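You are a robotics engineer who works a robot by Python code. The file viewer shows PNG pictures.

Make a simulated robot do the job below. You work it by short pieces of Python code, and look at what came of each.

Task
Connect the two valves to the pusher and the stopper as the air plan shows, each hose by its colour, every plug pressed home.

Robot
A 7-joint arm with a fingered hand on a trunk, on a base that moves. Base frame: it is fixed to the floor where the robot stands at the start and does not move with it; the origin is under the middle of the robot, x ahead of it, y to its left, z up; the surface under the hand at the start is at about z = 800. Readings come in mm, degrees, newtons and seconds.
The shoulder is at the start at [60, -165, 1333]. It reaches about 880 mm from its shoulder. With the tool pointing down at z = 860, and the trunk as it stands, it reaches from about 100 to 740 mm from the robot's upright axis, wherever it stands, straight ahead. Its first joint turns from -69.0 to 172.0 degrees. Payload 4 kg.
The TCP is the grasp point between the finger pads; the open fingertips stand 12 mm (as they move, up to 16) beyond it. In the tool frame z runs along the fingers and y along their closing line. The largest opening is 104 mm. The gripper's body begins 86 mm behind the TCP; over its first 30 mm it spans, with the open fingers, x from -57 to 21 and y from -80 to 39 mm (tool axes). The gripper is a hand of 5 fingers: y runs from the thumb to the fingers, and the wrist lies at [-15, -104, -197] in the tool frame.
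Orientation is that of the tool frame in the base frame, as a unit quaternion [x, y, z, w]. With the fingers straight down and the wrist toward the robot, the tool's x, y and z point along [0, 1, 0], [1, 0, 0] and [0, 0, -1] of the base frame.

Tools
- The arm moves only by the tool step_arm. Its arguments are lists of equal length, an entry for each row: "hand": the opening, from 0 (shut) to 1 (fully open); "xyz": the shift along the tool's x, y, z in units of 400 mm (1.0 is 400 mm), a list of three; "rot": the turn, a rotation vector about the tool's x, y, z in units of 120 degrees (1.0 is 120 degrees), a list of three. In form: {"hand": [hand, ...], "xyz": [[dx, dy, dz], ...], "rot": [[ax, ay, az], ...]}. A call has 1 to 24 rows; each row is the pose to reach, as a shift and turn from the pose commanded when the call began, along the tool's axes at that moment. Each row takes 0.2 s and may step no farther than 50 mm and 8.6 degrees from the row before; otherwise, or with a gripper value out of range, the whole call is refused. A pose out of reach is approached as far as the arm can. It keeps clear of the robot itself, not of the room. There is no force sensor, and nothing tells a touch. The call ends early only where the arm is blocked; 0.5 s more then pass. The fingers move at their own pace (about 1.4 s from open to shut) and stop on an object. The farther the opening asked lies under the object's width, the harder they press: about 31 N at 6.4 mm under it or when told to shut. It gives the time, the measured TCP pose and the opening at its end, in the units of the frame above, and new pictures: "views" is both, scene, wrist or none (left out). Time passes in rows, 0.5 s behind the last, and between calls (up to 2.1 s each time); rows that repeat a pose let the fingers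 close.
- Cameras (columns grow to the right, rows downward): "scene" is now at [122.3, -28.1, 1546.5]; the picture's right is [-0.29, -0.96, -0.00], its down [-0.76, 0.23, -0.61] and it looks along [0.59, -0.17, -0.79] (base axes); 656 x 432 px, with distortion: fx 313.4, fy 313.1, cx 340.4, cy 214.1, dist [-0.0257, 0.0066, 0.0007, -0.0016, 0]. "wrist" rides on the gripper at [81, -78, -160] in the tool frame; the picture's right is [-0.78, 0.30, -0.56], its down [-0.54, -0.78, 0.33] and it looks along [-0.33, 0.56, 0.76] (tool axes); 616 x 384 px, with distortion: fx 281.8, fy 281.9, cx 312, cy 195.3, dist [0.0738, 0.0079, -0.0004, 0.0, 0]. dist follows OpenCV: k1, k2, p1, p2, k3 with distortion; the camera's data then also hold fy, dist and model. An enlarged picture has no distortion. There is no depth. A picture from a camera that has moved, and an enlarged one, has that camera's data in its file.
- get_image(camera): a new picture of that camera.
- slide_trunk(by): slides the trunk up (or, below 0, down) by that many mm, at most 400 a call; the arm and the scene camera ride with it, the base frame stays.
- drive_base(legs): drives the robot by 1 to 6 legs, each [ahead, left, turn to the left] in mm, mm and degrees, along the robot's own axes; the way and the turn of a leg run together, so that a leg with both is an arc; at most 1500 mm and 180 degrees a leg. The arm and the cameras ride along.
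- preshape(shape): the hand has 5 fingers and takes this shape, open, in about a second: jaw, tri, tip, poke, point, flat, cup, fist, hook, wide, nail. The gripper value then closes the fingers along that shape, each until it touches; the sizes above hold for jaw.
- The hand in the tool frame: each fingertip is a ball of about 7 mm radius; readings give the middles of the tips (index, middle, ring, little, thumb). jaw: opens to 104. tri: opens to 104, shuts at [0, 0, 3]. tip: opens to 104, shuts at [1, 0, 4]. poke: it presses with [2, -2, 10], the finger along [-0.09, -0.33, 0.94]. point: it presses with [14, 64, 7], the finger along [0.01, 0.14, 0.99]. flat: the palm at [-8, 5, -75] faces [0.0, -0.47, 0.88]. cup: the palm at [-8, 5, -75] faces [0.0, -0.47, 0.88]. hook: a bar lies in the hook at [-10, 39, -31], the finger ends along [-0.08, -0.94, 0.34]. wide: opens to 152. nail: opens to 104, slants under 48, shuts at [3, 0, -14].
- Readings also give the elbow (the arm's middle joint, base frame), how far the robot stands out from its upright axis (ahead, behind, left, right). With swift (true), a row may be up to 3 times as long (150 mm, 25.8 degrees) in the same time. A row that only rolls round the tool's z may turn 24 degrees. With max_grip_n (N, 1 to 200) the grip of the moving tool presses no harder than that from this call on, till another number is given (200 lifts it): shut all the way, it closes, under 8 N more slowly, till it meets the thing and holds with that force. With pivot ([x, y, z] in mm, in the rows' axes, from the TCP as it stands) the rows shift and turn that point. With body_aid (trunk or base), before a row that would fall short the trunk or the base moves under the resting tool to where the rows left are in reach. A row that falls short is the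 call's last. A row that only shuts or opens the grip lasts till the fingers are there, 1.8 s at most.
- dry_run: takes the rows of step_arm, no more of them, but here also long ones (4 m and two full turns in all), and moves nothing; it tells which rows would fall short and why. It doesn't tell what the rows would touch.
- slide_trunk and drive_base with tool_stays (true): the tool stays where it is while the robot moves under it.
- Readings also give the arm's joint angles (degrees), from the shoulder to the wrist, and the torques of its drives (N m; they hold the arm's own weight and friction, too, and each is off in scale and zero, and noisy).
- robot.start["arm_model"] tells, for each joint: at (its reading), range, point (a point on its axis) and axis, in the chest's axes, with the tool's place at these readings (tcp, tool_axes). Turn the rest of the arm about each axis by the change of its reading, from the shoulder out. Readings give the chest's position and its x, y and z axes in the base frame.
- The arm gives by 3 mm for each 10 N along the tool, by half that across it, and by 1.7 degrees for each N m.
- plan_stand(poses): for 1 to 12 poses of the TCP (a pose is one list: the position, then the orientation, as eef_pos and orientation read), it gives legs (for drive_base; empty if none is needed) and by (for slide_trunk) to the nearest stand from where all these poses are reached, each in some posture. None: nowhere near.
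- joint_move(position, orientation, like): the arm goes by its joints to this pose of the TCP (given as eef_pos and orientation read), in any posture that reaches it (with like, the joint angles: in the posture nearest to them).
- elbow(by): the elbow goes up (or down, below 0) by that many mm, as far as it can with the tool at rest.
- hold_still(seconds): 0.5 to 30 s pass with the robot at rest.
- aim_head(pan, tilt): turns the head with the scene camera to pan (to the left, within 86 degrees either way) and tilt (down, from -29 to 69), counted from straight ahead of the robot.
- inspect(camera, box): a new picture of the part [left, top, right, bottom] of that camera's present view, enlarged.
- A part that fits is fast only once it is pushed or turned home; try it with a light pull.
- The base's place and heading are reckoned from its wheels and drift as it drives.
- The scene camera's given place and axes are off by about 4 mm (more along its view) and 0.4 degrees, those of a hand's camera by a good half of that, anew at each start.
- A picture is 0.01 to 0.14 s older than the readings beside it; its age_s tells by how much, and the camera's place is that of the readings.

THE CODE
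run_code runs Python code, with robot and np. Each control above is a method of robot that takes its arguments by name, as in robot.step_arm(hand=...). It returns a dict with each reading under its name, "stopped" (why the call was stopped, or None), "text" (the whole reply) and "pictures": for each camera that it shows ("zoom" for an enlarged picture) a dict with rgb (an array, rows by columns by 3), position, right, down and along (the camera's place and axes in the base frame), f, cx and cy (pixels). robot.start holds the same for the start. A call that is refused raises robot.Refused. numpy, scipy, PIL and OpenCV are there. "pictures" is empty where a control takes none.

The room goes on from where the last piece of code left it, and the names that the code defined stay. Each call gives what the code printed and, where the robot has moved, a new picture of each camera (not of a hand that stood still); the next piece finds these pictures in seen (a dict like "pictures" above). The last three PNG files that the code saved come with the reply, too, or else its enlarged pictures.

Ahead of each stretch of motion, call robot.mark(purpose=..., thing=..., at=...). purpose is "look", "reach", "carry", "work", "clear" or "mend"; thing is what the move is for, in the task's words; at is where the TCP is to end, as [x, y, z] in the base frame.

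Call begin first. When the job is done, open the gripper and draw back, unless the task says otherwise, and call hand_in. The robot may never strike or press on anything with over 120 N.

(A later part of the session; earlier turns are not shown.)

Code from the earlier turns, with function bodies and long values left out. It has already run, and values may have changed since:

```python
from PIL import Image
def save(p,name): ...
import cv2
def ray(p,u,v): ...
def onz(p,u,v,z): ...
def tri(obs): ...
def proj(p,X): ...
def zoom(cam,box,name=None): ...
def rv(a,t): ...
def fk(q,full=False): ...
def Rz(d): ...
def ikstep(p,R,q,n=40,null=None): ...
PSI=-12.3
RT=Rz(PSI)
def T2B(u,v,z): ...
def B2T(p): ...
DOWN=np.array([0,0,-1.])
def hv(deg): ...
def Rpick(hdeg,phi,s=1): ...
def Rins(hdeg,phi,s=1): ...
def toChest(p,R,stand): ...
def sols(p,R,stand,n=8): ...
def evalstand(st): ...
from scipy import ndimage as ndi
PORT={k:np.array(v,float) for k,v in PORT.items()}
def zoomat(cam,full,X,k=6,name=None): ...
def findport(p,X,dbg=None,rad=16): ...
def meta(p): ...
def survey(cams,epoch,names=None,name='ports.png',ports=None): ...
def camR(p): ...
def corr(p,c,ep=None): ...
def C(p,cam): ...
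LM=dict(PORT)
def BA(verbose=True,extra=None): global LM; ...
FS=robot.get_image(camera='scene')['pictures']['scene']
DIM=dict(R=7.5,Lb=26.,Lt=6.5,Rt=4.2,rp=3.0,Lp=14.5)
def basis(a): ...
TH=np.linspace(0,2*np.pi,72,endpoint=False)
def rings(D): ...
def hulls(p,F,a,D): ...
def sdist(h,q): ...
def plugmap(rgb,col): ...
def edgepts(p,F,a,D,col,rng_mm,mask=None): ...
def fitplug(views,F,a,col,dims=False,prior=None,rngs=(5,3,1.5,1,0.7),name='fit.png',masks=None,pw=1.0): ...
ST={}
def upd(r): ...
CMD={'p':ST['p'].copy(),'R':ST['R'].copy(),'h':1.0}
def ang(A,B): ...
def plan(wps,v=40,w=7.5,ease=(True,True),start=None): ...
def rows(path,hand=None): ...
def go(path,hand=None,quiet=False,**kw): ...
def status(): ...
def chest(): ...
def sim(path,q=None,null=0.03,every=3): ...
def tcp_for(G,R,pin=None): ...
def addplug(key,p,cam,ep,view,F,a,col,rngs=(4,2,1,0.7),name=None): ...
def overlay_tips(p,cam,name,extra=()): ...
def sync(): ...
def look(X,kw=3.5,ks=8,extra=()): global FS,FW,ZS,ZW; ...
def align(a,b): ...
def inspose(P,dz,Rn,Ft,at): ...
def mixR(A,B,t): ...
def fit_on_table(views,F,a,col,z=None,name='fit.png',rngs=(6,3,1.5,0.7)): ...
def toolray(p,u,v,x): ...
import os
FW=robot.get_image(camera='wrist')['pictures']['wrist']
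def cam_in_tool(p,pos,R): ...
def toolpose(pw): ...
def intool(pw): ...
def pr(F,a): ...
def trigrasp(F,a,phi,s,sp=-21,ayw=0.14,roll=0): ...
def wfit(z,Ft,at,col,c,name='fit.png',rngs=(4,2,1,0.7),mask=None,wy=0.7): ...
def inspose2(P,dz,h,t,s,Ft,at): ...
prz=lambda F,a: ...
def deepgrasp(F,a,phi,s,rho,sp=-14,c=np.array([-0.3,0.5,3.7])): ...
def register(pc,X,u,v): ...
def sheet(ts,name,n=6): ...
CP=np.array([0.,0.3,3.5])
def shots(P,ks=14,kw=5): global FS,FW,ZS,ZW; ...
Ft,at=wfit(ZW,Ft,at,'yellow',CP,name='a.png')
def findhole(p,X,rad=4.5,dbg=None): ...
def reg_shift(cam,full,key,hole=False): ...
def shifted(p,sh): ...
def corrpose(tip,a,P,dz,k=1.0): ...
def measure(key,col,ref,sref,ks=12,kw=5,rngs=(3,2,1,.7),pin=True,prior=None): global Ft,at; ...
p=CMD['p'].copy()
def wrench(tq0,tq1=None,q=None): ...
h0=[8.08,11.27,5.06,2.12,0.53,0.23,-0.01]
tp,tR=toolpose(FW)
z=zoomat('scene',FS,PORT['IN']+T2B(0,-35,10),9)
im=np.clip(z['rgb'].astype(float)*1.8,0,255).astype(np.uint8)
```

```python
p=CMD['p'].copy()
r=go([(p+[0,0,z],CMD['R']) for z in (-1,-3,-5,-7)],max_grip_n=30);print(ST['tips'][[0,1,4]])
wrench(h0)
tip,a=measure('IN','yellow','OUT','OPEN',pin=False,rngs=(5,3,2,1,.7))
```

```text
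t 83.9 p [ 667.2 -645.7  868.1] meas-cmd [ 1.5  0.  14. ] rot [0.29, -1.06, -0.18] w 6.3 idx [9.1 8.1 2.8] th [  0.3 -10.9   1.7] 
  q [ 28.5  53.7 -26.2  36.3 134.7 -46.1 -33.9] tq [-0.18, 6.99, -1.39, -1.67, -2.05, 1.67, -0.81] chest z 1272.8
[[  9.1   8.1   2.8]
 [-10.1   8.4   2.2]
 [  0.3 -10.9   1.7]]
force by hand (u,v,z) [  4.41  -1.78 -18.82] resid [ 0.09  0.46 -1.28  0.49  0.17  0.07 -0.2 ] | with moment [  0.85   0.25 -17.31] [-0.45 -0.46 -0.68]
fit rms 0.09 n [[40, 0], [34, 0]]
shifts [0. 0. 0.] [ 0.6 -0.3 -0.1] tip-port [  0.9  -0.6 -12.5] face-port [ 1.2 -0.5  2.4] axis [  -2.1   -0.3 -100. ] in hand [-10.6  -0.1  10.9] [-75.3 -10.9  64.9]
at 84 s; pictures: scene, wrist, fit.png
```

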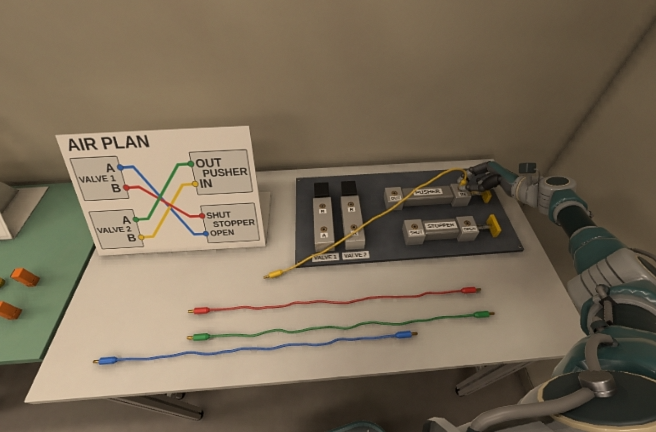

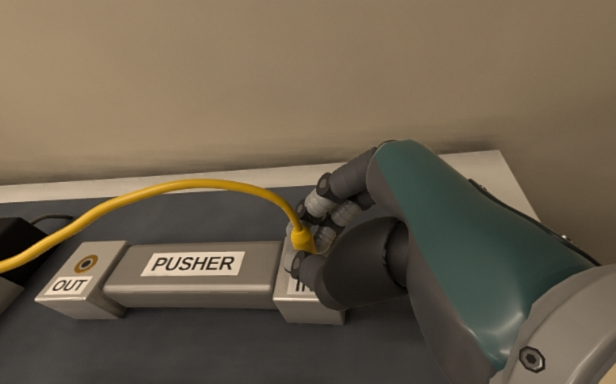

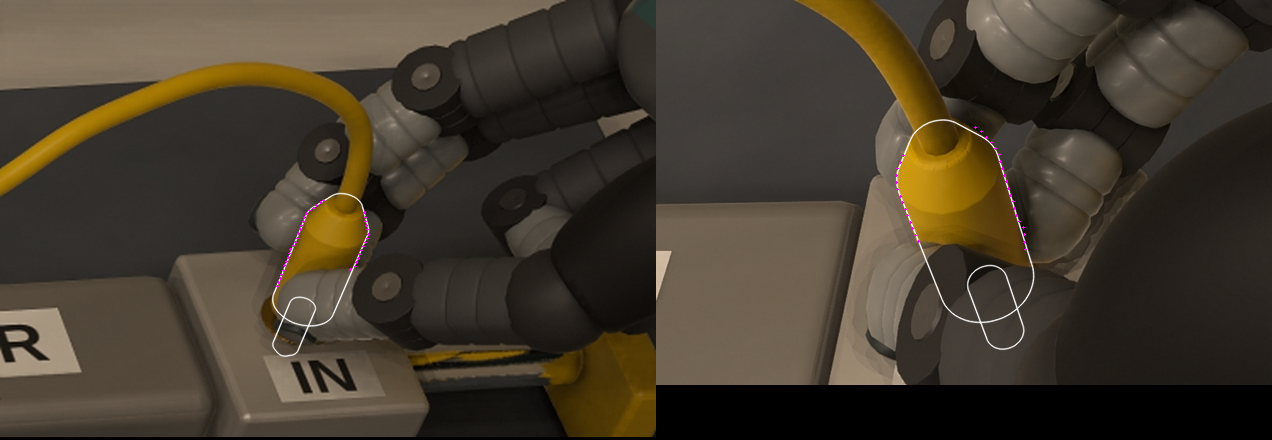

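```python
def portprior(key,w=3):
    def f(F,a):
        X=F+a*((PORT[key][2]-4-F[2])/a[2]);return list((X-PORT[key])[:2]*w)
    return f
tip,a=measure('IN','yellow','OUT','OPEN',pin=False,prior=portprior('IN'))
z=zoomat('scene',FS,PORT['IN']+[0,0,10],12);im=np.clip(z['rgb'].astype(float)*2,0,255).astype(np.uint8)[120:330,200:480];Image.fromarray(cv2.resize(im,None,fx=3,fy=3,interpolation=cv2.INTER_CUBIC)).save('a.png')
tp,tR=toolpose(FW)
for nm,t in zip(('idx','mid','ring','little','th'),ST['tips']): print(nm,B2T(tp+tR@t-PORT['IN']))
```

```text
fit rms 0.10 n [[40, 0], [34, 0]]
shifts [0. 0. 0.] [ 0.6 -0.3 -0.1] tip-port [ -0.5   0.1 -12.5] face-port [ 0.4 -0.1  2.4] axis [ -5.8   1.6 -99.8] in hand [-10.4  -1.   11.1] [-74.2 -14.8  65.4]
idx [ 8.3  5.1 23.3]
mid [ 7.1 -8.   9.3]
ring [-20.6 -63.8  41. ]
little [-24.7 -75.2  35.2]
th [-11.1   2.5  15.7]
at 84 s; pictures: fit.png, a.png
```

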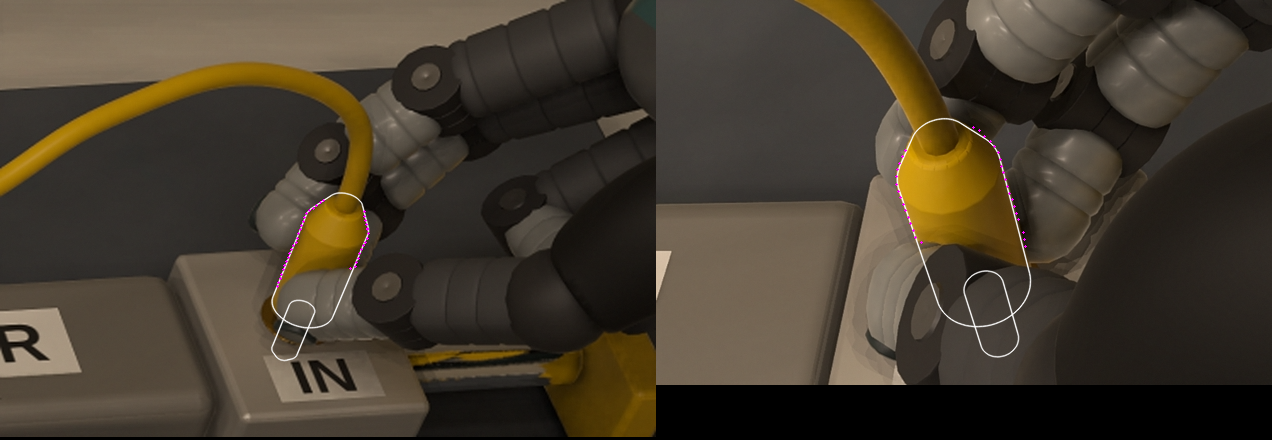

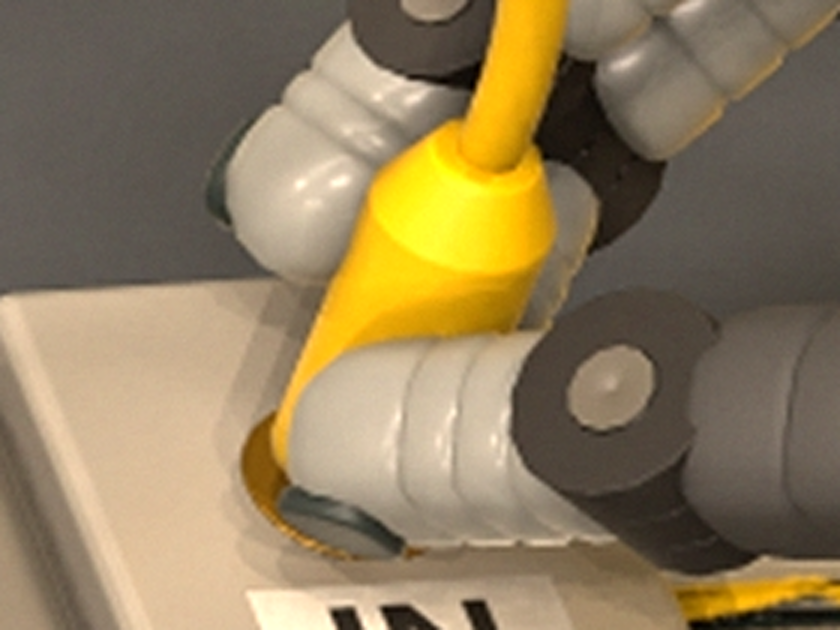

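```python
p=CMD['p'].copy();R=CMD['R']
r=go([(p+[0,0,z],R) for z in (6,11,12.5)],max_grip_n=14,quiet=True)
r=go([(p+[0,0,z],R) for z in (12.5,15,19,21)],[0.2]*4);print(ST['tips'][[0,1,4]])
Ft=Ft+7*at
tip,a=measure('IN','yellow','OUT','OPEN',pin=False,prior=portprior('IN'),rngs=(5,3,2,1,.7))
tp,tR=toolpose(FW)
for nm,t in zip(('idx','mid','ring','little','th'),ST['tips']): print(nm,B2T(tp+tR@t-PORT['IN']))
```

```text
t 87.1 p [ 664.  -645.2  876.8] meas-cmd [-1.7  0.5  1.7] rot [0.11, -0.01, -0.01] w 21.4 idx [ 9.1 17.4  3.9] th [  0.4 -18.8   3. ] 
  q [ 25.7  56.5 -26.3  42.6 134.  -43.5 -29.5] tq [7.36, 10.88, 5.51, 2.1, 0.57, 0.17, -0.02] chest z 1272.7
[[  9.1  17.4   3.9]
 [ -7.8  17.8   3.7]
 [  0.4 -18.8   3. ]]
fit rms 0.06 n [[40, 0], [36, 0]]
shifts [ 0. -0.  0.] [-0.5  0.1 -0.2] tip-port [ -0.1   0.1 -12.3] face-port [ 0.1 -0.1  2.6] axis [  -1.3    1.4 -100. ] in hand [-15.9  -0.7  16.9] [-73.5  -9.   67.2]
idx [17.7  3.4 31.3]
mid [16.6 -8.1 18.9]
ring [-20.8 -57.5  44.2]
little [-24.7 -69.6  38.6]
th [-18.6   4.4  22.7]
at 87 s; pictures: scene, wrist, fit.png
```

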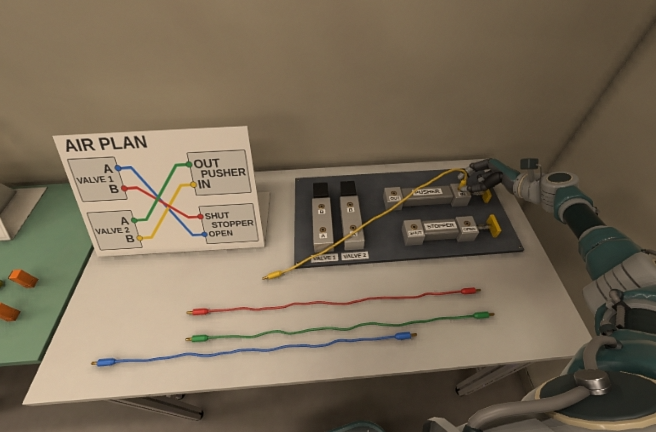

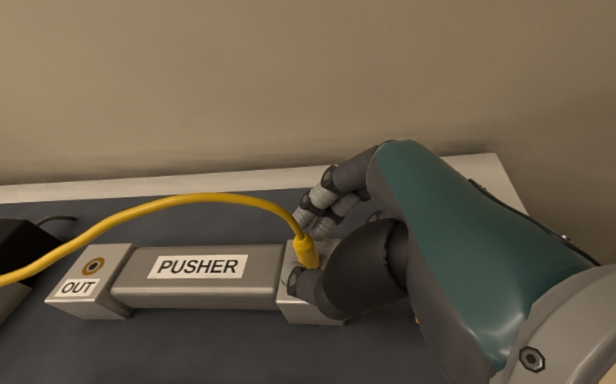

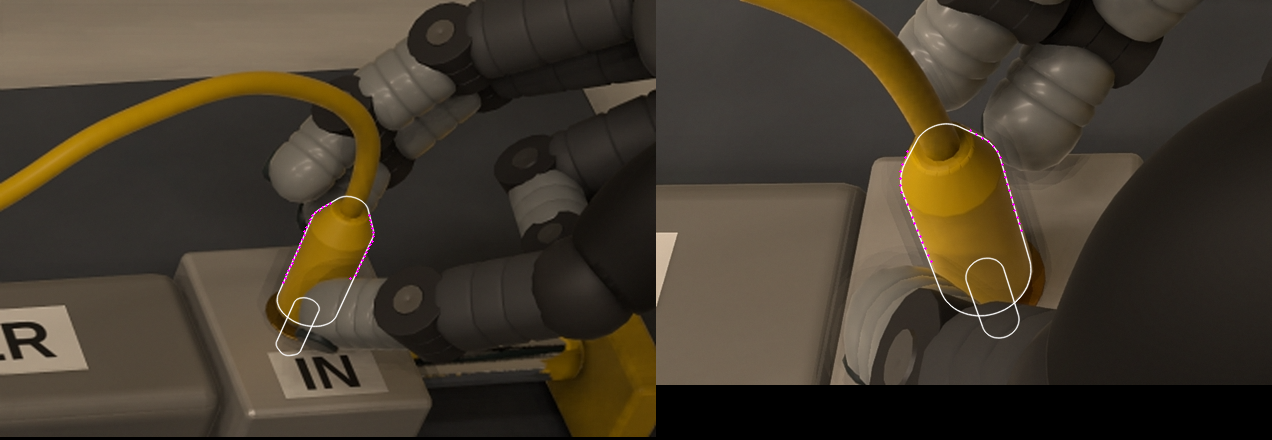

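```python
h0=ST['r']['joint torques']
p=CMD['p']+[0,0,-2]+RT@np.array([0,1,0]);R=CMD['R']
r=go([(p,R),(p,R)],[0.2,0.0],max_grip_n=25,quiet=True)
r=go([(p+[0,0,z],R) for z in (-3,-7,-11,-14)]);print(ST['tips'][[0,1,4]]);wrench(h0)
Ft=Ft-3*at
tip,a=measure('IN','yellow','OUT','OPEN',pin=False,prior=portprior('IN'),rngs=(5,3,2,1,.7))
tp,tR=toolpose(FW)
for nm,t in zip(('idx','mid','ring','little','th'),ST['tips']): print(nm,B2T(tp+tR@t-PORT['IN']))
```

```text
t 90.7 p [ 666.6 -646.1  869.7] meas-cmd [ 0.7 -1.4 10.6] rot [0.22, -0.57, -0.42] w 6.2 idx [7.7 9.5 4.4] th [  2.7 -10.    1.8] 
  q [ 26.8  54.6 -25.4  39.2 133.8 -44.8 -31.9] tq [3.4, 7.3, 0.71, 0.15, -0.98, 0.11, -0.55] chest z 1272.9
[[  7.7   9.5   4.4]
 [ -5.9  11.    2.7]
 [  2.7 -10.    1.8]]
force by hand (u,v,z) [  0.41   1.2  -10.23] resid [ 1.14  0.3  -1.25 -0.27 -0.03 -0.1  -0.21] | with moment [  5.97  -1.85 -12.24] [0.49 0.27 1.34]
fit rms 0.08 n [[31, 0], [14, 0]]
shifts [-0. -0.  0.] [ -8.1  -7.2 -16.7] tip-port [  0.8  -0.3 -10.5] face-port [-1.   0.3  4.3] axis [ 12.4  -4.  -99.1] in hand [8.9 7.1 5.4] [-75.8   4.8  65. ]
idx [ 9.1  5.5 20.9]
mid [ 9.1 -5.  12. ]
ring [-21.5 -63.4  42. ]
little [-25.8 -73.6  34.7]
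th [-10.8   4.4  17.3]
at 91 s; pictures: scene, wrist, fit.png
```

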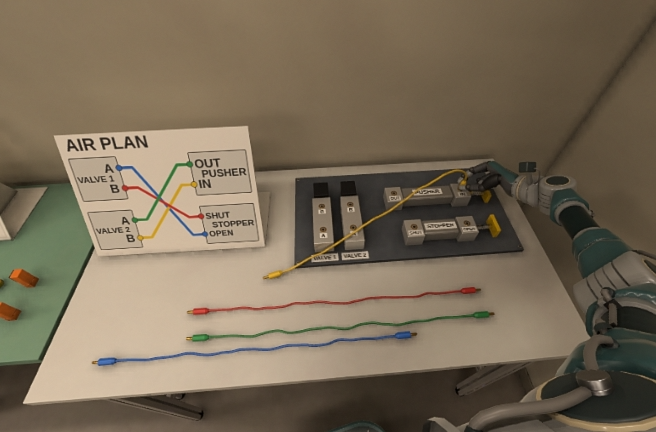

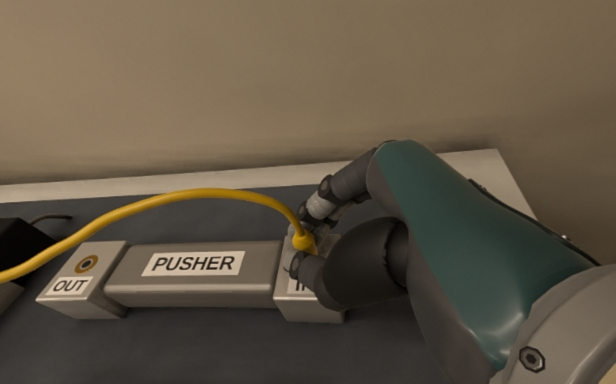

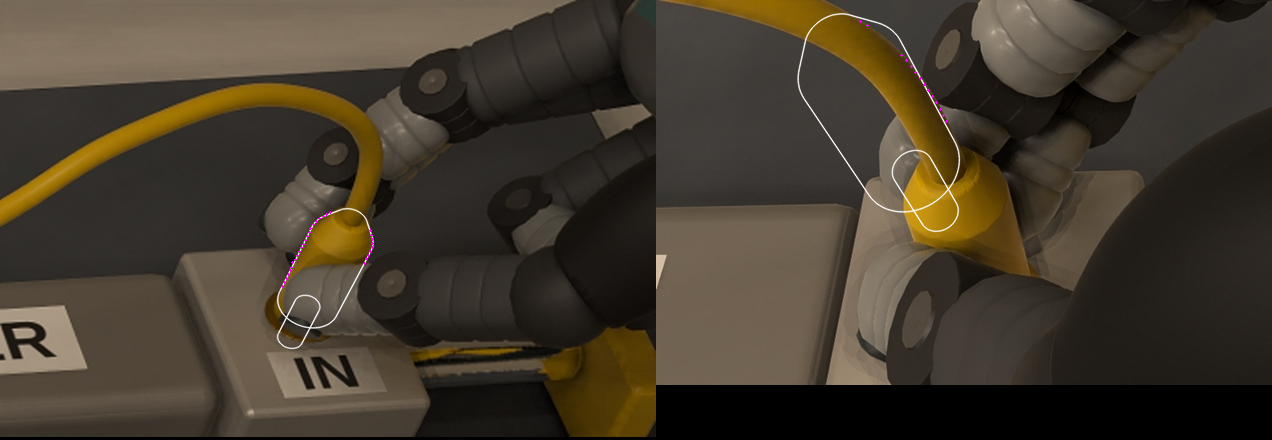

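```python
def reg_shift(cam,full,key,hole=False):
    try:
        z=C(zoomat(cam,full,PORT[key],6),cam)
        o=findport(z,PORT[key],rad=12)
        if o is None or not o[2] or hole: o=findhole(z,PORT[key])
        _,sh=register(z,PORT[key],o[0],o[1])
    except Exception as e: print('reg failed',e);return np.zeros(3)
    if np.linalg.norm(sh)>3: print('reg off',sh);return np.zeros(3)
    return sh
tp,tR=toolpose(FW);Ft=tR.T@(PORT['IN']+[0,0,1]-tp);at=tR.T@DOWN
tip,a=measure('IN','yellow','OUT','OPEN',pin=False,prior=portprior('IN'),rngs=(4,3,2,1,.7))
```

```text
fit rms 0.06 n [[33, 0], [27, 0]]
shifts [-0. -0.  0.] [ 0.8 -0.1  0.3] tip-port [  0.2   0.3 -14.1] face-port [-0.1 -0.1  0.8] axis [  2.5   3.1 -99.9] in hand [-12.1  -0.7  11.8] [-72.5  -6.3  68.6]
at 91 s; pictures: fit.png
```

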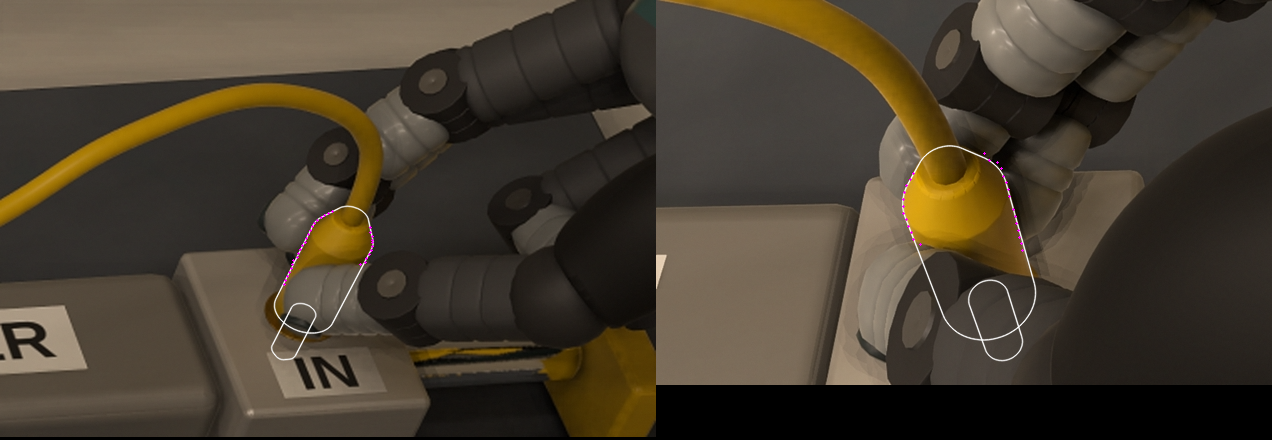

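```python
p=CMD['p'].copy();R=CMD['R']
r=go([(p+[0,0,z],R) for z in (-3,-6)],max_grip_n=30);wrench(h0)
tip,a=measure('IN','yellow','OUT','OPEN',pin=False,prior=portprior('IN'));Image.open('fit.png').save('a.png')
tp,tR=toolpose(FW)
for nm,t in zip(('idx','mid','th'),ST['tips'][[0,1,4]]): print(nm,B2T(tp+tR@t-PORT['IN']))
```

```text
t 91.6 p [ 666.8 -645.1  869. ] meas-cmd [ 0.9 -0.4 15.9] rot [0.25, -1.08, -0.09] w 7.3 idx [5.9 8.9 4.2] th [  3.1 -10.    2.7] 
  q [ 27.8  53.7 -25.1  37.2 133.8 -45.9 -33.3] tq [-0.12, 6.54, -1.65, -2.4, -2.14, 1.29, -0.83] chest z 1273.1
force by hand (u,v,z) [  3.53  -1.56 -18.58] resid [ 1.06  0.45 -1.84 -0.2   0.07 -0.05 -0.21] | with moment [  7.76  -3.99 -20.2 ] [0.39 0.13 1.06]
fit rms 0.07 n [[28, 0], [28, 0]]
shifts [ 0.1 -0.1  0.1] [-0.9 -0.2 -0.8] tip-port [ -0.1   0.1 -13.9] face-port [0. 0. 1.] axis [  -0.8    0.6 -100. ] in hand [-12.7  -1.6   9.5] [-74.8  -9.9  65.6]
idx [11.3  6.5 20.2]
mid [11.5 -4.4  9.2]
th [-7.7  7.4 17.4]
at 92 s; pictures: scene, wrist, fit.png, a.png
```

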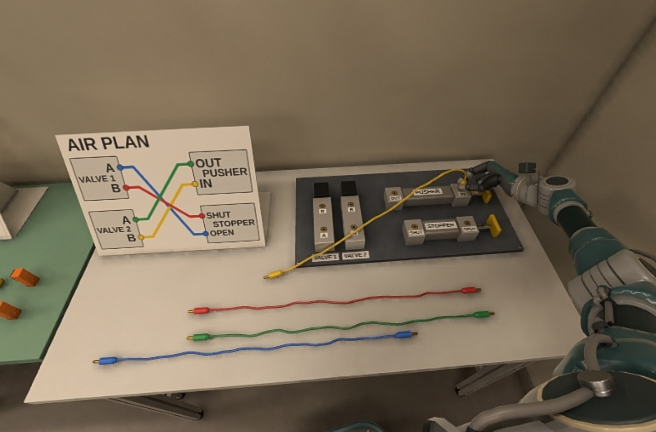

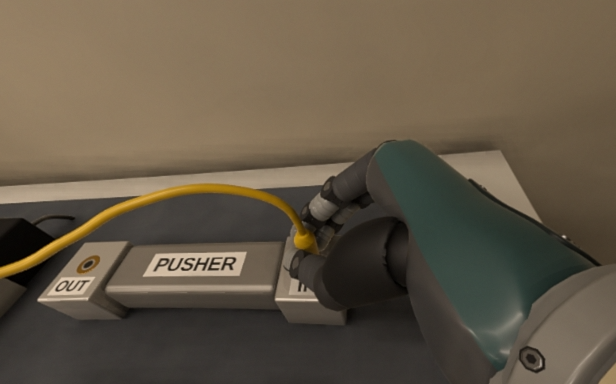

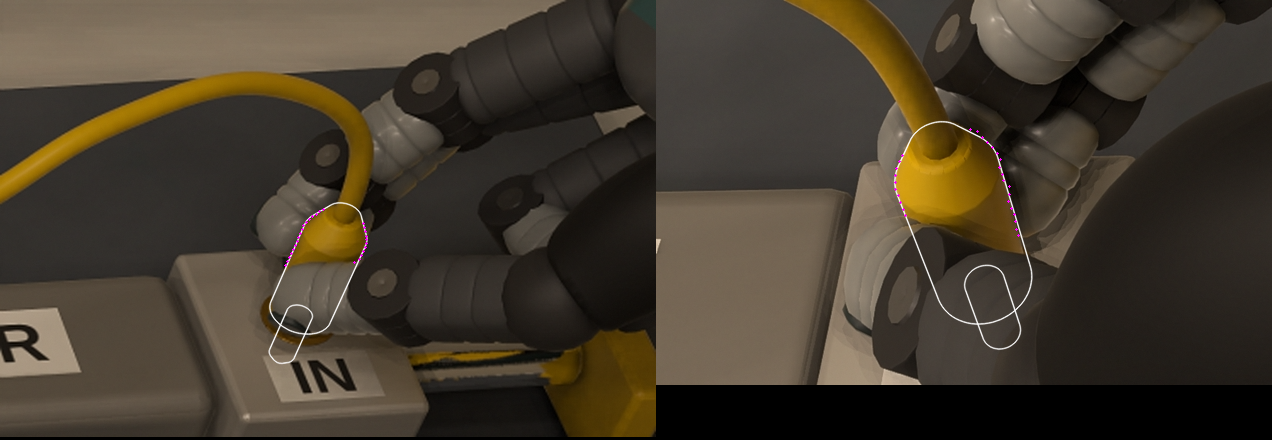

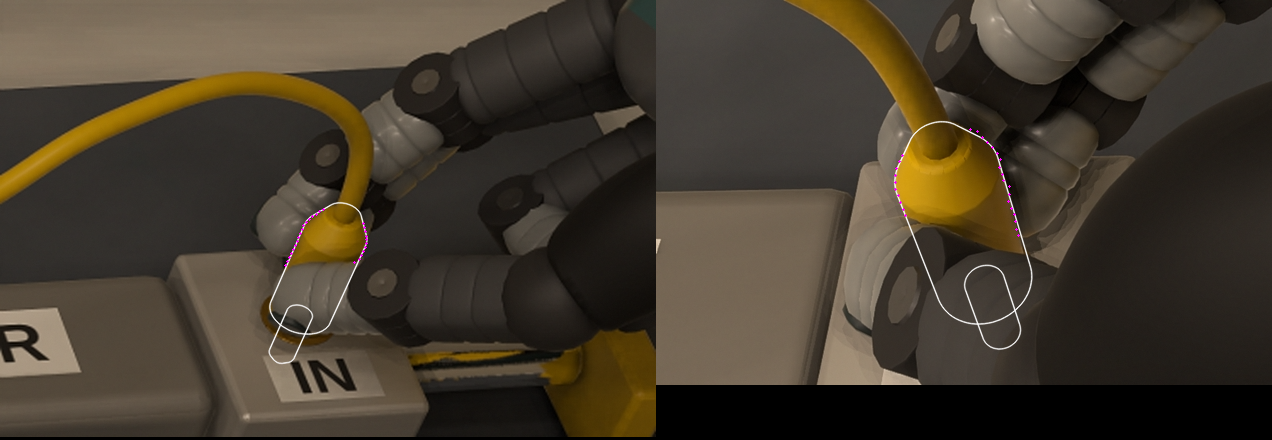

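```python
robot.mark(purpose='work',thing='light pull on yellow plug in IN',at=[665,-645,872])
p=CMD['p'].copy();R=CMD['R']
r=go([(p+[0,0,z],R) for z in (7,14,18,20)],max_grip_n=14);wrench(h0)
tip,a=measure('IN','yellow','OUT','OPEN',pin=False,prior=portprior('IN'))
```

```text
t 93.0 p [ 665.4 -644.4  871.7] meas-cmd [-0.5  0.3 -1.4] rot [-0.13, 0.27, 0.09] w 7.3 idx [7.9 9.  4.2] th [  1.1 -11.2   1.6] 
  q [ 25.7  56.8 -28.2  42.8 135.8 -42.8 -30.4] tq [9.9, 12.68, 7.4, 3.32, 1.44, -0.62, 0.42] chest z 1274.5
force by hand (u,v,z) [-3.78  0.76  7.61] resid [-0.01 -0.12  0.03 -0.31 -0.06 -0.01  0.23] | with moment [-1.76 -0.05  7.07] [0.17 0.5  0.26]
fit rms 0.10 n [[32, 0], [25, 0]]
shifts [ 0. -0.  0.] [-0.2  0.  -0.1] tip-port [  0.3   0.4 -14.8] face-port [-0.1 -0.2  0.1] axis [  2.9   4.3 -99.9] in hand [-14.5   0.3  14.4] [-71.   -4.9  70.2]
at 93 s; pictures: scene, wrist, fit.png
```

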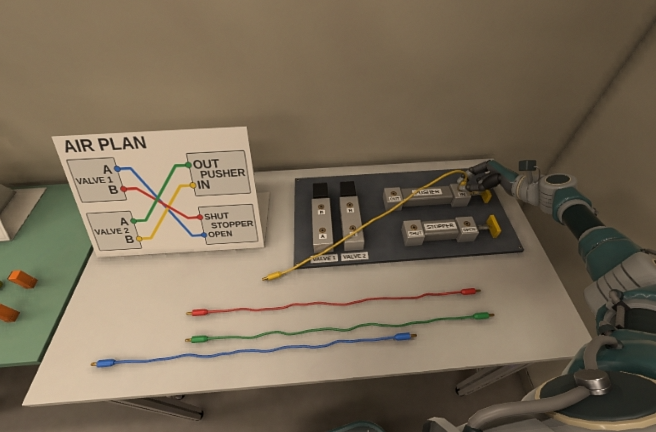

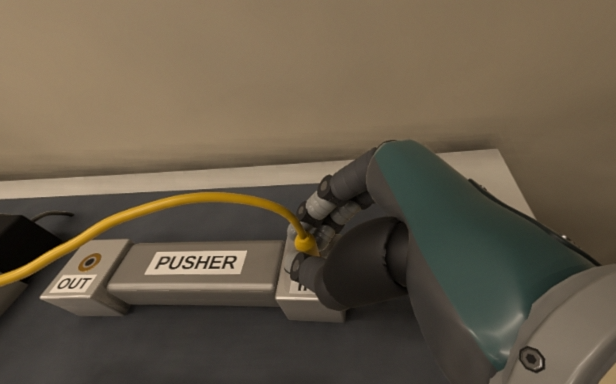

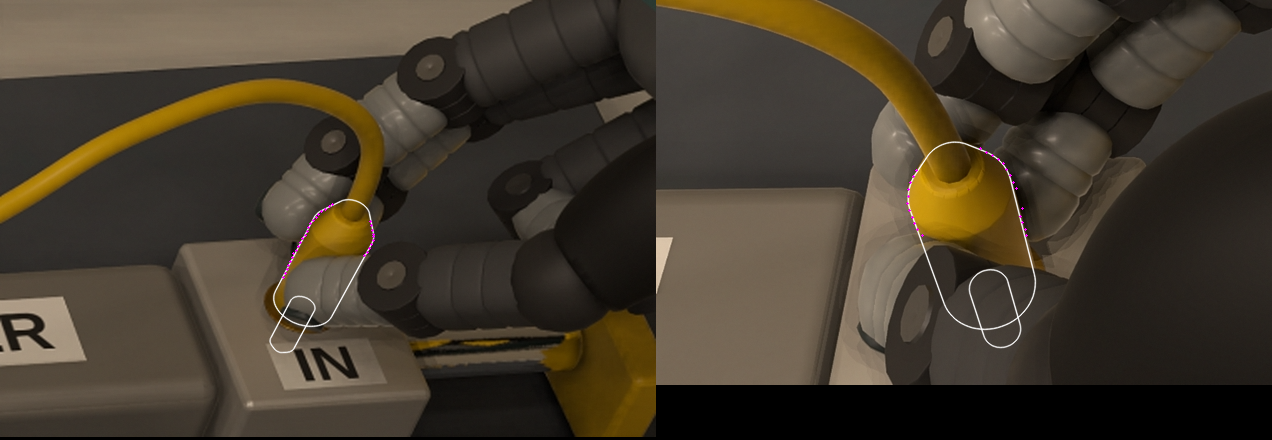

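```python
ZP=LM['gR'][2];print(ZP)
def fit_lying(col,uv,head,z=None,name='fit.png',k=12,wz=5):
    z=ZP if z is None else z
    fs=robot.get_image(camera='scene')['pictures']['scene']
    X=onz(C(fs,'scene'),*uv,z);a=hv(head+PSI);zs=zoomat('scene',fs,X,k)
    sh=np.zeros(3)
    F,a=fitplug([C(zs,'scene')],X+12*a,a,col,name=name,rngs=(7,4,2,1,.7),prior=lambda F,a:[((F-13*a)[2]-z)*wz,a[2]*30])
    print(col,'F',B2T(F),'heading %.1f'%(np.degrees(np.arctan2(a[1],a[0]))-PSI),'az %.2f'%a[2]);return F,a
Fy,ay=fit_lying('yellow',(272,275),120)
ze1=zoom('scene',[285,235,385,285],'a.png');ze2=zoom('scene',[440,225,540,275],'b.png')
```

```text
806.7886136842005
fit rms 0.04 n [[70, 54]]
yellow F [586.2  29.  806.7] heading 105.5 az -0.00
at 93 s; pictures: fit.png, a.png, b.png
```

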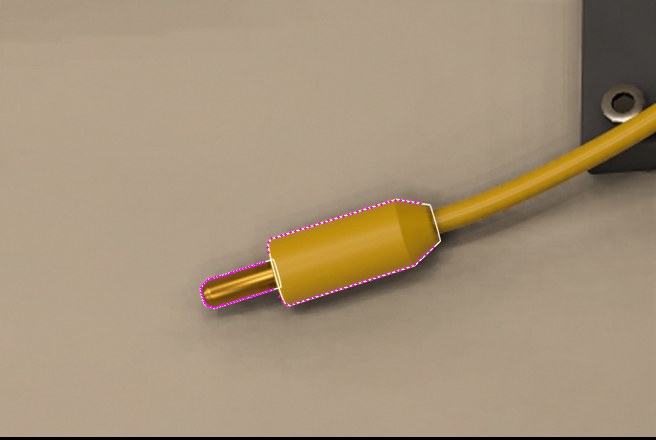

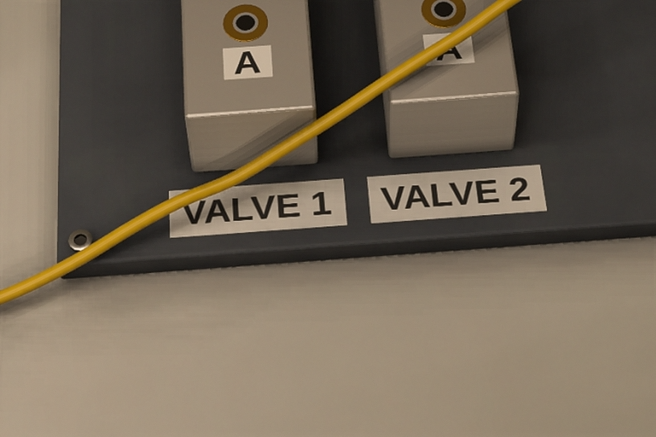

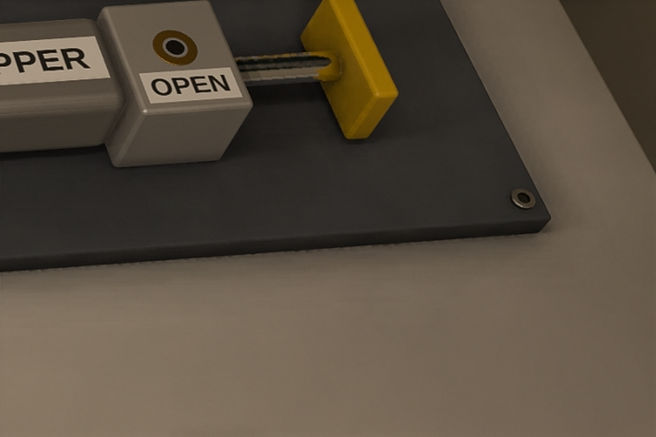

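```python
def col_edges(z,x,y0,y1):
    g=ndi.gaussian_filter1d(z['rgb'][y0:y1,x-12:x+13].astype(float).mean((1,2)),0.8);d=np.gradient(g)
    i=np.argmax(d);j=np.argmin(d[max(0,i-25):i-5])+max(0,i-25);return y0+j,y0+i,np.round(g[j-4:i+3]).astype(int)
for z,x,y0,y1 in [(ze1,140,245,295),(ze1,400,225,280),(ze1,620,210,260),(ze2,30,240,290),(ze2,300,220,270),(ze2,500,212,260)]:
    t,b,g=col_edges(z,x,y0,y1);Pb=onz(C(z,'scene'),x,b,ZP-6.9);o,d=ray(C(z,'scene'),x,t)
    k=(B2T(Pb)[0]-B2T(o)[0])/B2T(d)[0];print(t,b,B2T(Pb),B2T(o+k*d),g)
print('corner',B2T(onz(C(ze1,'scene'),59,265,811)),B2T(onz(C(ze2,'scene'),550,219,811)))
print('valve front',B2T(onz(C(ze1,'scene'),188,113,851.8)),B2T(onz(C(ze1,'scene'),192,171,811)),B2T(onz(C(ze1,'scene'),518,92,851.8)),B2T(onz(C(ze1,'scene'),514,148,811)))
```

```text
260 273 [607.5 -61.3 799.9] [607.5 -62.2 809.9] [60 62 61 56 50 45 42 41 40 39 38 37 35 34 32 31 36 52 72 86]
241 254 [ 608.  -158.8  799.9] [ 608.  -158.7  810. ] [57 58 58 55 49 42 38 37 36 35 34 33 32 31 30 29 32 47 70 84]
225 238 [ 608.4 -242.2  799.9] [ 608.4 -241.3  810. ] [54 55 54 51 46 39 36 34 33 32 32 31 30 29 27 26 31 49 70 81]
257 270 [ 609.  -407.1  799.9] [ 609.  -404.4  810.3] [48 48 47 43 39 35 32 30 29 28 27 26 25 24 23 24 32 50 66 74]
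237 250 [ 609.6 -514.9  799.9] [ 609.6 -511.   810.4] [47 47 46 43 39 35 33 32 30 29 28 27 26 25 24 23 27 39 54 64]
222 236 [ 609.8 -595.5  799.9] [ 609.8 -590.3  811.2] [42 43 43 41 37 34 31 29 27 26 25 23 22 21 20 20 22 31 46 56 61]
corner [607.1 -32.5 811. ] [ 609.7 -610.4  811. ]
valve front [643.5 -83.7 851.8] [643.4 -82.3 811. ] [ 643.3 -204.8  851.8] [ 644.1 -205.6  811. ]
at 93 s; pictures: none, as the robot has not moved
```

```python
def EDGE(v): return 607.3+(-v-40)*0.0045
ZB=810.2
robot.mark(purpose='clear',thing='yellow plug in pusher IN',at=[655,-680,930])
R=CMD['R'];p=CMD['p']+[0,0,-3.5]
r=go([(p,R),(p,R)],[0.0,0.25],quiet=True)
sync()
pg,Rg,Ft,at=trigrasp(Fy,ay,81,1,sp=-19,ayw=0.0)
tp=np.array([[8.3,20,4],[-9,20,4.5],[.5,-21,3]]);print([B2T(pg+Rg@t) for t in tp])
p0=CMD['p'];R0=CMD['R']
path=plan([(p0-R0[:,2]*38+[0,0,6],R0),(p0-R0[:,2]*38+T2B(-35,35,95),mixR(R0,Rg,.15)),(pg+T2B(50,-170,175),mixR(R0,Rg,.75)),(pg+[0,0,50],Rg),(pg+[0,0,10],Rg)],v=44,w=7.5)
print(len(path),robot.dry_run(**rows(path[:24]))['text'])
print([np.round(B2T(x[0])).astype(int).tolist() for x in path])
```

```text
[array([607.4,  28.1, 810.7]), array([612.3,  11.8, 807.6]), array([570.3,   9.6, 806. ])]
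19 every row is in reach
fingertips at the last pose, as now bent (base frame): [[602.0, -103.0, 819.0], [603.0, -119.0, 816.0], [571.0, -146.0, 870.0], [570.0, -158.0, 874.0], [562.0, -113.0, 814.0]]
[[783, -497, 884], [775, -508, 912], [760, -497, 950], [745, -478, 984], [731, -440, 992], [718, -399, 991], [705, -359, 990], [692, -318, 989], [679, -277, 989], [666, -237, 988], [653, -196, 987], [641, -156, 982], [630, -121, 960], [620, -87, 936], [610, -54, 911], [601, -21, 887], [592, 9, 858], [590, 14, 831], [590, 14, 821]]
at 95 s; pictures: scene, wrist
```

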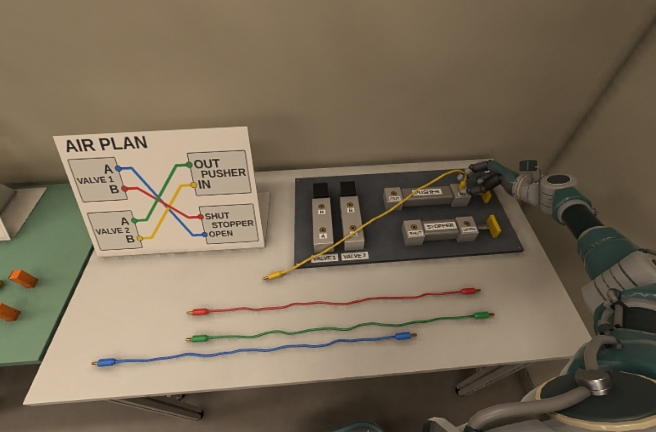

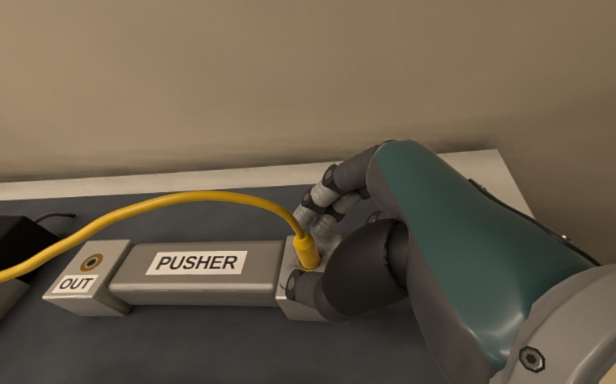

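```python
robot.mark(purpose='reach',thing='yellow hose, left plug',at=[float(x) for x in pg])
r=go(path,0.24,max_grip_n=5);print(r['elbow'],ST['tips'][[0,1,4]])
look(pg,4,10,extra=[Fy-15*ay]);os.remove('s.png')
F1,a1=fitplug([C(ZW,'wrist')],Fy,ay,'yellow',rngs=(4,2,1,.7),prior=lambda F,a:[((F-13*a)[2]-ZP)*5,a[2]*30]);print(B2T(F1),B2T(a1)*100,B2T(Fy))
def seatcheck(key,col,name='a.png'):
    fs=robot.get_image(camera='scene')['pictures']['scene'];z=zoomat('scene',fs,PORT[key]+[0,0,14],12)
    v=C(z,'scene');m=np.zeros(v['rgb'].shape[:2],np.uint8);c=np.stack([np.cos(TH),np.sin(TH),0*TH],1)*9.3
    if col=='yellow': cv2.fillPoly(m,[np.round(proj(v,PORT[key]+c)).astype(np.int32)],1)
    F,a=fitplug([v],PORT[key]+[0,0,1],DOWN,col,rngs=(3,2,1,.7),masks=[m>0],pw=0,prior=lambda F,a:portprior(key)(F,a)+list(a[:2]*20),name=None)
    print(key,'face-port',B2T(F-PORT[key]),B2T(a)*100)
    u,w=proj(v,PORT[key]+[0,0,14]).astype(int);im=np.clip(z['rgb'].astype(float)*1.7,0,255).astype(np.uint8)[max(0,w-110):w+110,max(0,u-110):u+110]
    im=cv2.resize(im,(550,550),interpolation=cv2.INTER_CUBIC)
    if name: Image.fromarray(im).save(name)
    return im
seatcheck('IN','yellow');
```

```text
t 99.9 p [ 583.1 -112.3  819.3] meas-cmd [ 3.3 -0.4 -1.9] rot [0.25, -0.23, -0.06] w 23.4 idx [ 9.2 18.7  3.3] th [  0.7 -20.2   2.7] 
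  q [ 27.4  26.6 -62.2 103.1   1.3 -64.1  67.7] tq [7.58, 0.58, 4.96, 4.02, -0.57, 0.76, 0.03] chest z 1272.8
[290.2, -436.6, 999.1] [[  9.2  18.7   3.3]
 [ -8.1  20.2   4.1]
 [  0.7 -20.2   2.7]]
fit rms 0.03 n [[51, 51]]
[586.3  28.6 806.7] [-26.6  96.4  -0.4] [586.2  29.  806.7]
fit rms 0.05 n [[42, 0]]
IN face-port [-0.2 -0.1  0.1] [  3.6   0.9 -99.9]
at 100 s; pictures: scene, wrist, w.png, fit.png, a.png
```

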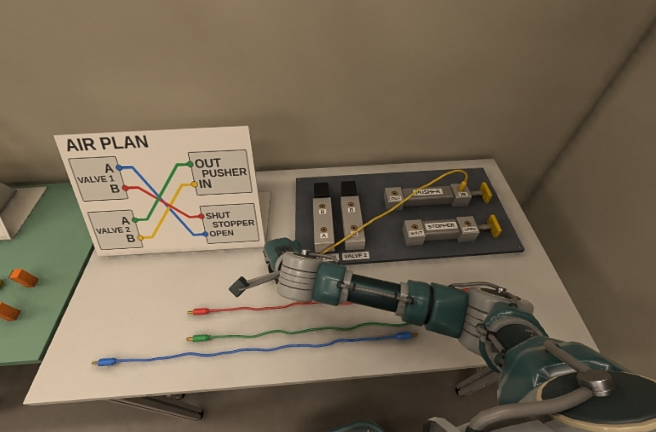

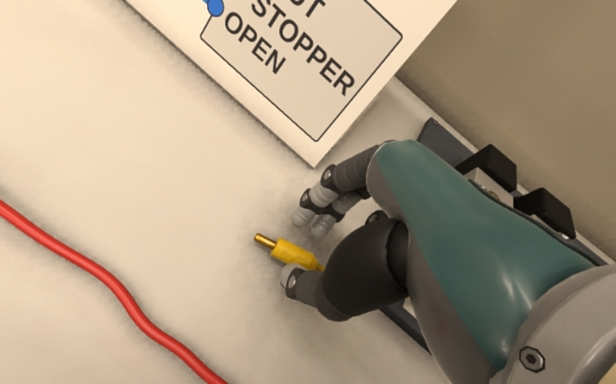

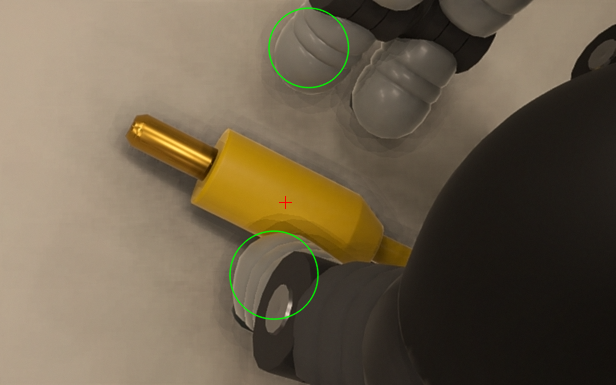

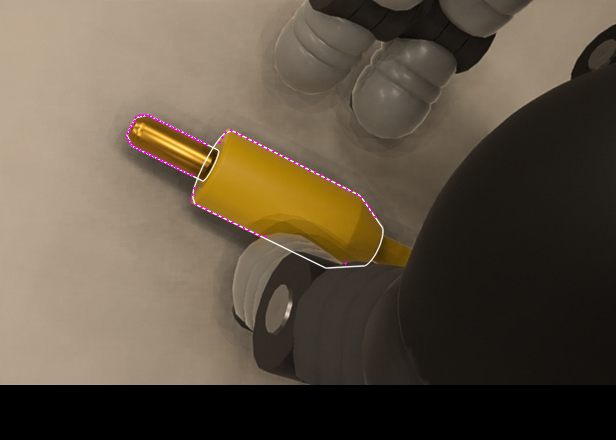

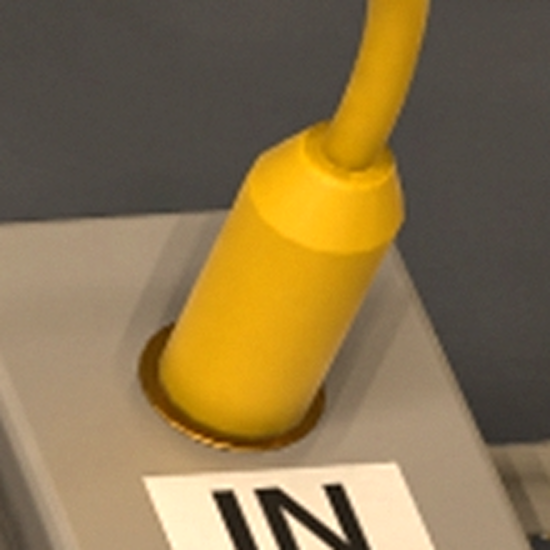

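```python
def curpose():
    tp,tR=toolpose(FW);return (tp+ST['p'])/2
def cmd_for(p,R,cur=None,curR=None):
    """command that brings the measured pose to p,R, keeping the present tracking offset"""
    cur=curpose() if cur is None else cur
    return CMD['p']+(p-cur),R
Fy=(Fy+F1)/2
pg,Rg,Ft,at=trigrasp(Fy,ay,81,1,sp=-19,ayw=0.0)
p,_=cmd_for(pg,Rg);print(p-CMD['p'])
r=go([(p+[0,0,z],Rg) for z in (5,1.5,0)])
r=go([(CMD['p'],Rg)],[0.0],max_grip_n=5);print(ST['tips'][[0,1,4]])
box=[250,195,360,285]
Ft,at=wfit(zoom('wrist',box),Ft,at,'yellow',CP,name='a.png')
Fd=T2B(EDGE(-55)+2.5,-40,ZB+6.9);ad=hv(90+PSI+.25)
pd,Rd,Ftd,atd=deepgrasp(Fd,ad,48,1,-28,sp=-15)
print([B2T(pd+Rd@t) for t in np.array([[8.7,13.3,4],[-9,13.3,4],[-.5,-14.5,3.2]])])
robot.mark(purpose='carry',thing='yellow hose, left plug, to the board edge to seat it deep in the fingers',at=[float(x) for x in pd])
p0=CMD['p'];off=np.array([-2.,0,1.5])
path=plan([(p0+[0,0,16],Rg),(pd+off+[0,0,22],mixR(Rg,Rd,.9)),(pd+off+[0,0,14],Rd)],v=16,w=7)
print(len(path))
r=go(path);print(ST['tips'][[0,1,4]])
Ft,at=wfit(zoom('wrist',box),Ft,at,'yellow',CP)
```

```text
[-2.8  1.  -8.2]
t 101.0 p [ 579.6 -110.7  815. ] meas-cmd [2.6 0.2 2. ] rot [0.33, -0.14, -0.05] w 24.6 idx [ 9.2 18.7  3.3] th [  0.7 -20.2   2.7] 
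  q [ 26.8  26.3 -62.3 102.6   0.8 -63.6  67.9] tq [6.88, 0.97, 3.67, 2.5, -0.25, 0.17, -0.19] chest z 1272.0
t 102.6 p [ 579.6 -110.2  815.3] meas-cmd [2.6 0.7 2.3] rot [0.33, -0.14, -0.05] w 5.0 idx [9.2 7.9 4.5] th [ -0.3 -14.5   3.1] 
  q [ 26.8  26.3 -62.3 102.6   0.7 -63.6  67.9] tq [6.43, 1.84, 3.76, 2.36, -0.38, 0.21, -0.17] chest z 1271.9
[[  9.2   7.9   4.5]
 [ -8.3  10.7   3.8]
 [ -0.3 -14.5   3.1]]
fit rms 0.05 n [[45, 51]]
F [13.7 -2.7 11.4] a [97.9 -5.9 19.4] phi 78.8 | idx s=-6.4 o=5.9 d=11.8 mid s=-23.8 o=3.2 d=12.5 th s=-14.7 o=5.4 d=13.8
[array([618.5, -48.1, 828.2]), array([624.1, -61.2, 817.8]), array([596.6, -55.5, 810.3])]
9
t 104.8 p [ 583.1 -186.6  834.6] meas-cmd [ 3.1 -1.1 -0.4] rot [0.05, -0.28, 0.05] w 4.6 idx [8.8 7.3 5. ] th [ -0.3 -14.5   3.1] 
  q [ -5.4  28.2 -30.2 101.1 -40.6 -12.  101.4] tq [4.58, 2.6, 3.59, 4.8, -0.27, 0.78, -0.11] chest z 1272.4
[[  8.8   7.3   5. ]
 [ -8.3  10.7   3.8]
 [ -0.3 -14.5   3.1]]
fit rms 0.02 n [[45, 54]]
F [13.  -2.8 13.8] a [93.2 -5.2 35.9] phi 68.9 | idx s=-7.6 o=6.7 d=11.8 mid s=-24.1 o=1.7 d=12.4 th s=-15.6 o=5.2 d=13.5
at 105 s; pictures: scene, wrist, a.png, fit.png
```

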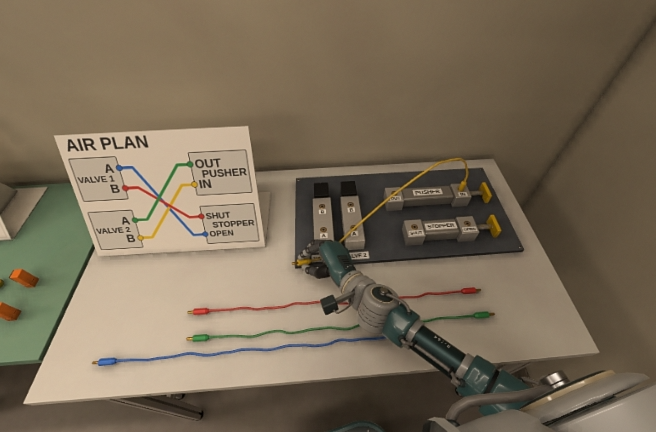

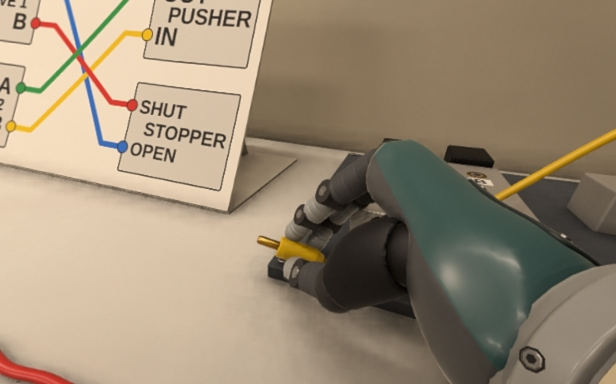

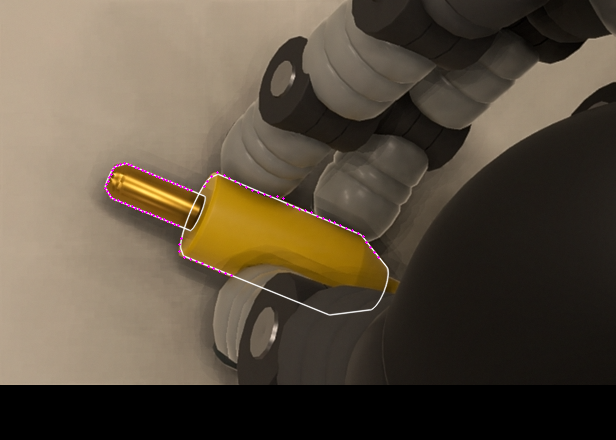

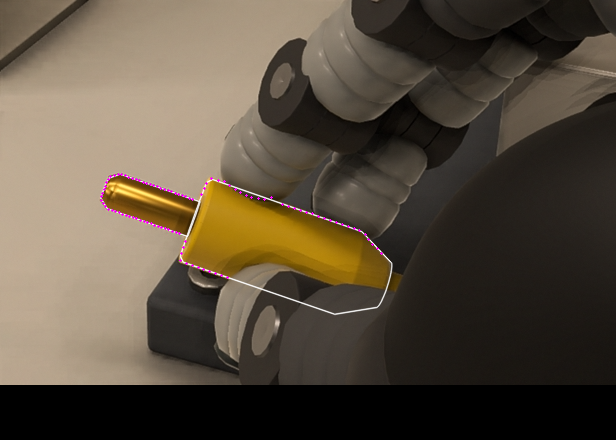

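```python
FW=robot.get_image(camera='wrist')['pictures']['wrist'];z=zoom('wrist',[240,225,350,315]);im=np.clip(z['rgb']*1.5,0,255).astype(np.uint8)
for X in [T2B(EDGE(v),v,zz_) for v in (-32.5,-40,-50,-60) for zz_ in (ZB,799.9)]:
    u,v=proj(C(z,'wrist'),X);cv2.drawMarker(im,(int(round(u)),int(round(v))),(255,0,0),cv2.MARKER_CROSS,9,1)
Image.fromarray(im).save('a.png')
tp,tR=toolpose(FW);print('plug centre',B2T(tp+tR@(Ft-15*at)),B2T(tR@at)*100,'tool',B2T(tp),B2T(ST['p']),'D',B2T(pd))
```

```text
plug centre [611.  -53.6 827.2] [-22.   93.2  29. ] tool [609.6 -58.5 834.3] [609.5 -58.1 834.6] D [608.1 -57.3 819.5]
at 105 s; pictures: a.png
```

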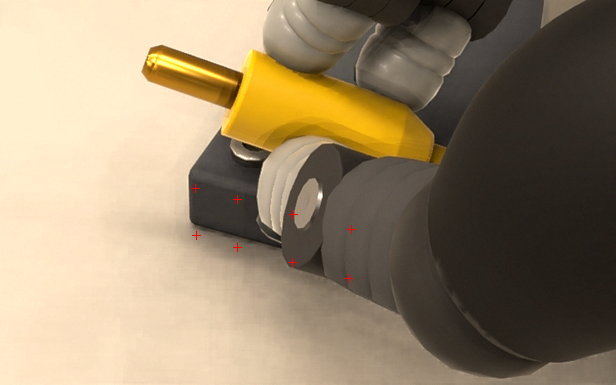

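```python
p=CMD['p'].copy()
r=go([(p+[0,0,z],Rd) for z in (-4,-8,-11,-13)]);print(ST['tips'][[0,1,4]])
z=zoom('wrist',box);Ft,at=wfit(z,Ft,at,'yellow',CP,rngs=(7,4,2,1,.7))
FW=robot.get_image(camera='wrist')['pictures']['wrist']
tp,tR=toolpose(FW);print('plug centre',B2T(tp+tR@(Ft-15*at)),B2T(tR@at)*100,'tool',B2T(tp),B2T(ST['p']),'D',B2T(pd))
print([B2T(tp+tR@t) for t in ST['tips'][[0,1,4]]])
```

```text
t 106.1 p [ 582.  -185.4  824.5] meas-cmd [2.  0.1 2.5] rot [0.13, -0.7, 0.01] w 4.1 idx [9.1 7.6 4.6] th [  0.1 -12.8   2.9] 
  q [ -6.4  25.7 -28.1  99.  -42.6  -9.2 100.9] tq [2.58, 3.49, 2.89, 1.83, -0.19, -0.73, -0.3] chest z 1272.6
[[  9.1   7.6   4.6]
 [ -7.4  12.1   4.6]
 [  0.1 -12.8   2.9]]
fit rms 0.09 n [[33, 51]]
F [10.3 -1.4 20.3] a [ 91.3 -32.4  24.6] phi 74.9 | idx s=-7.9 o=14.9 d=16.3 mid s=-24.4 o=10.6 d=12.1 th s=-9.9 o=14.2 d=21.0
plug centre [617.8 -49.2 813.8] [-49.7  83.9  22. ] tool [607.7 -57.9 824.9] [608.1 -57.2 824.5] D [608.1 -57.3 819.5]
[array([613. , -48. , 830.9]), array([622.4, -60.2, 823.4]), array([597.5, -55.9, 816.9])]
at 107 s; pictures: scene, wrist, fit.png
```

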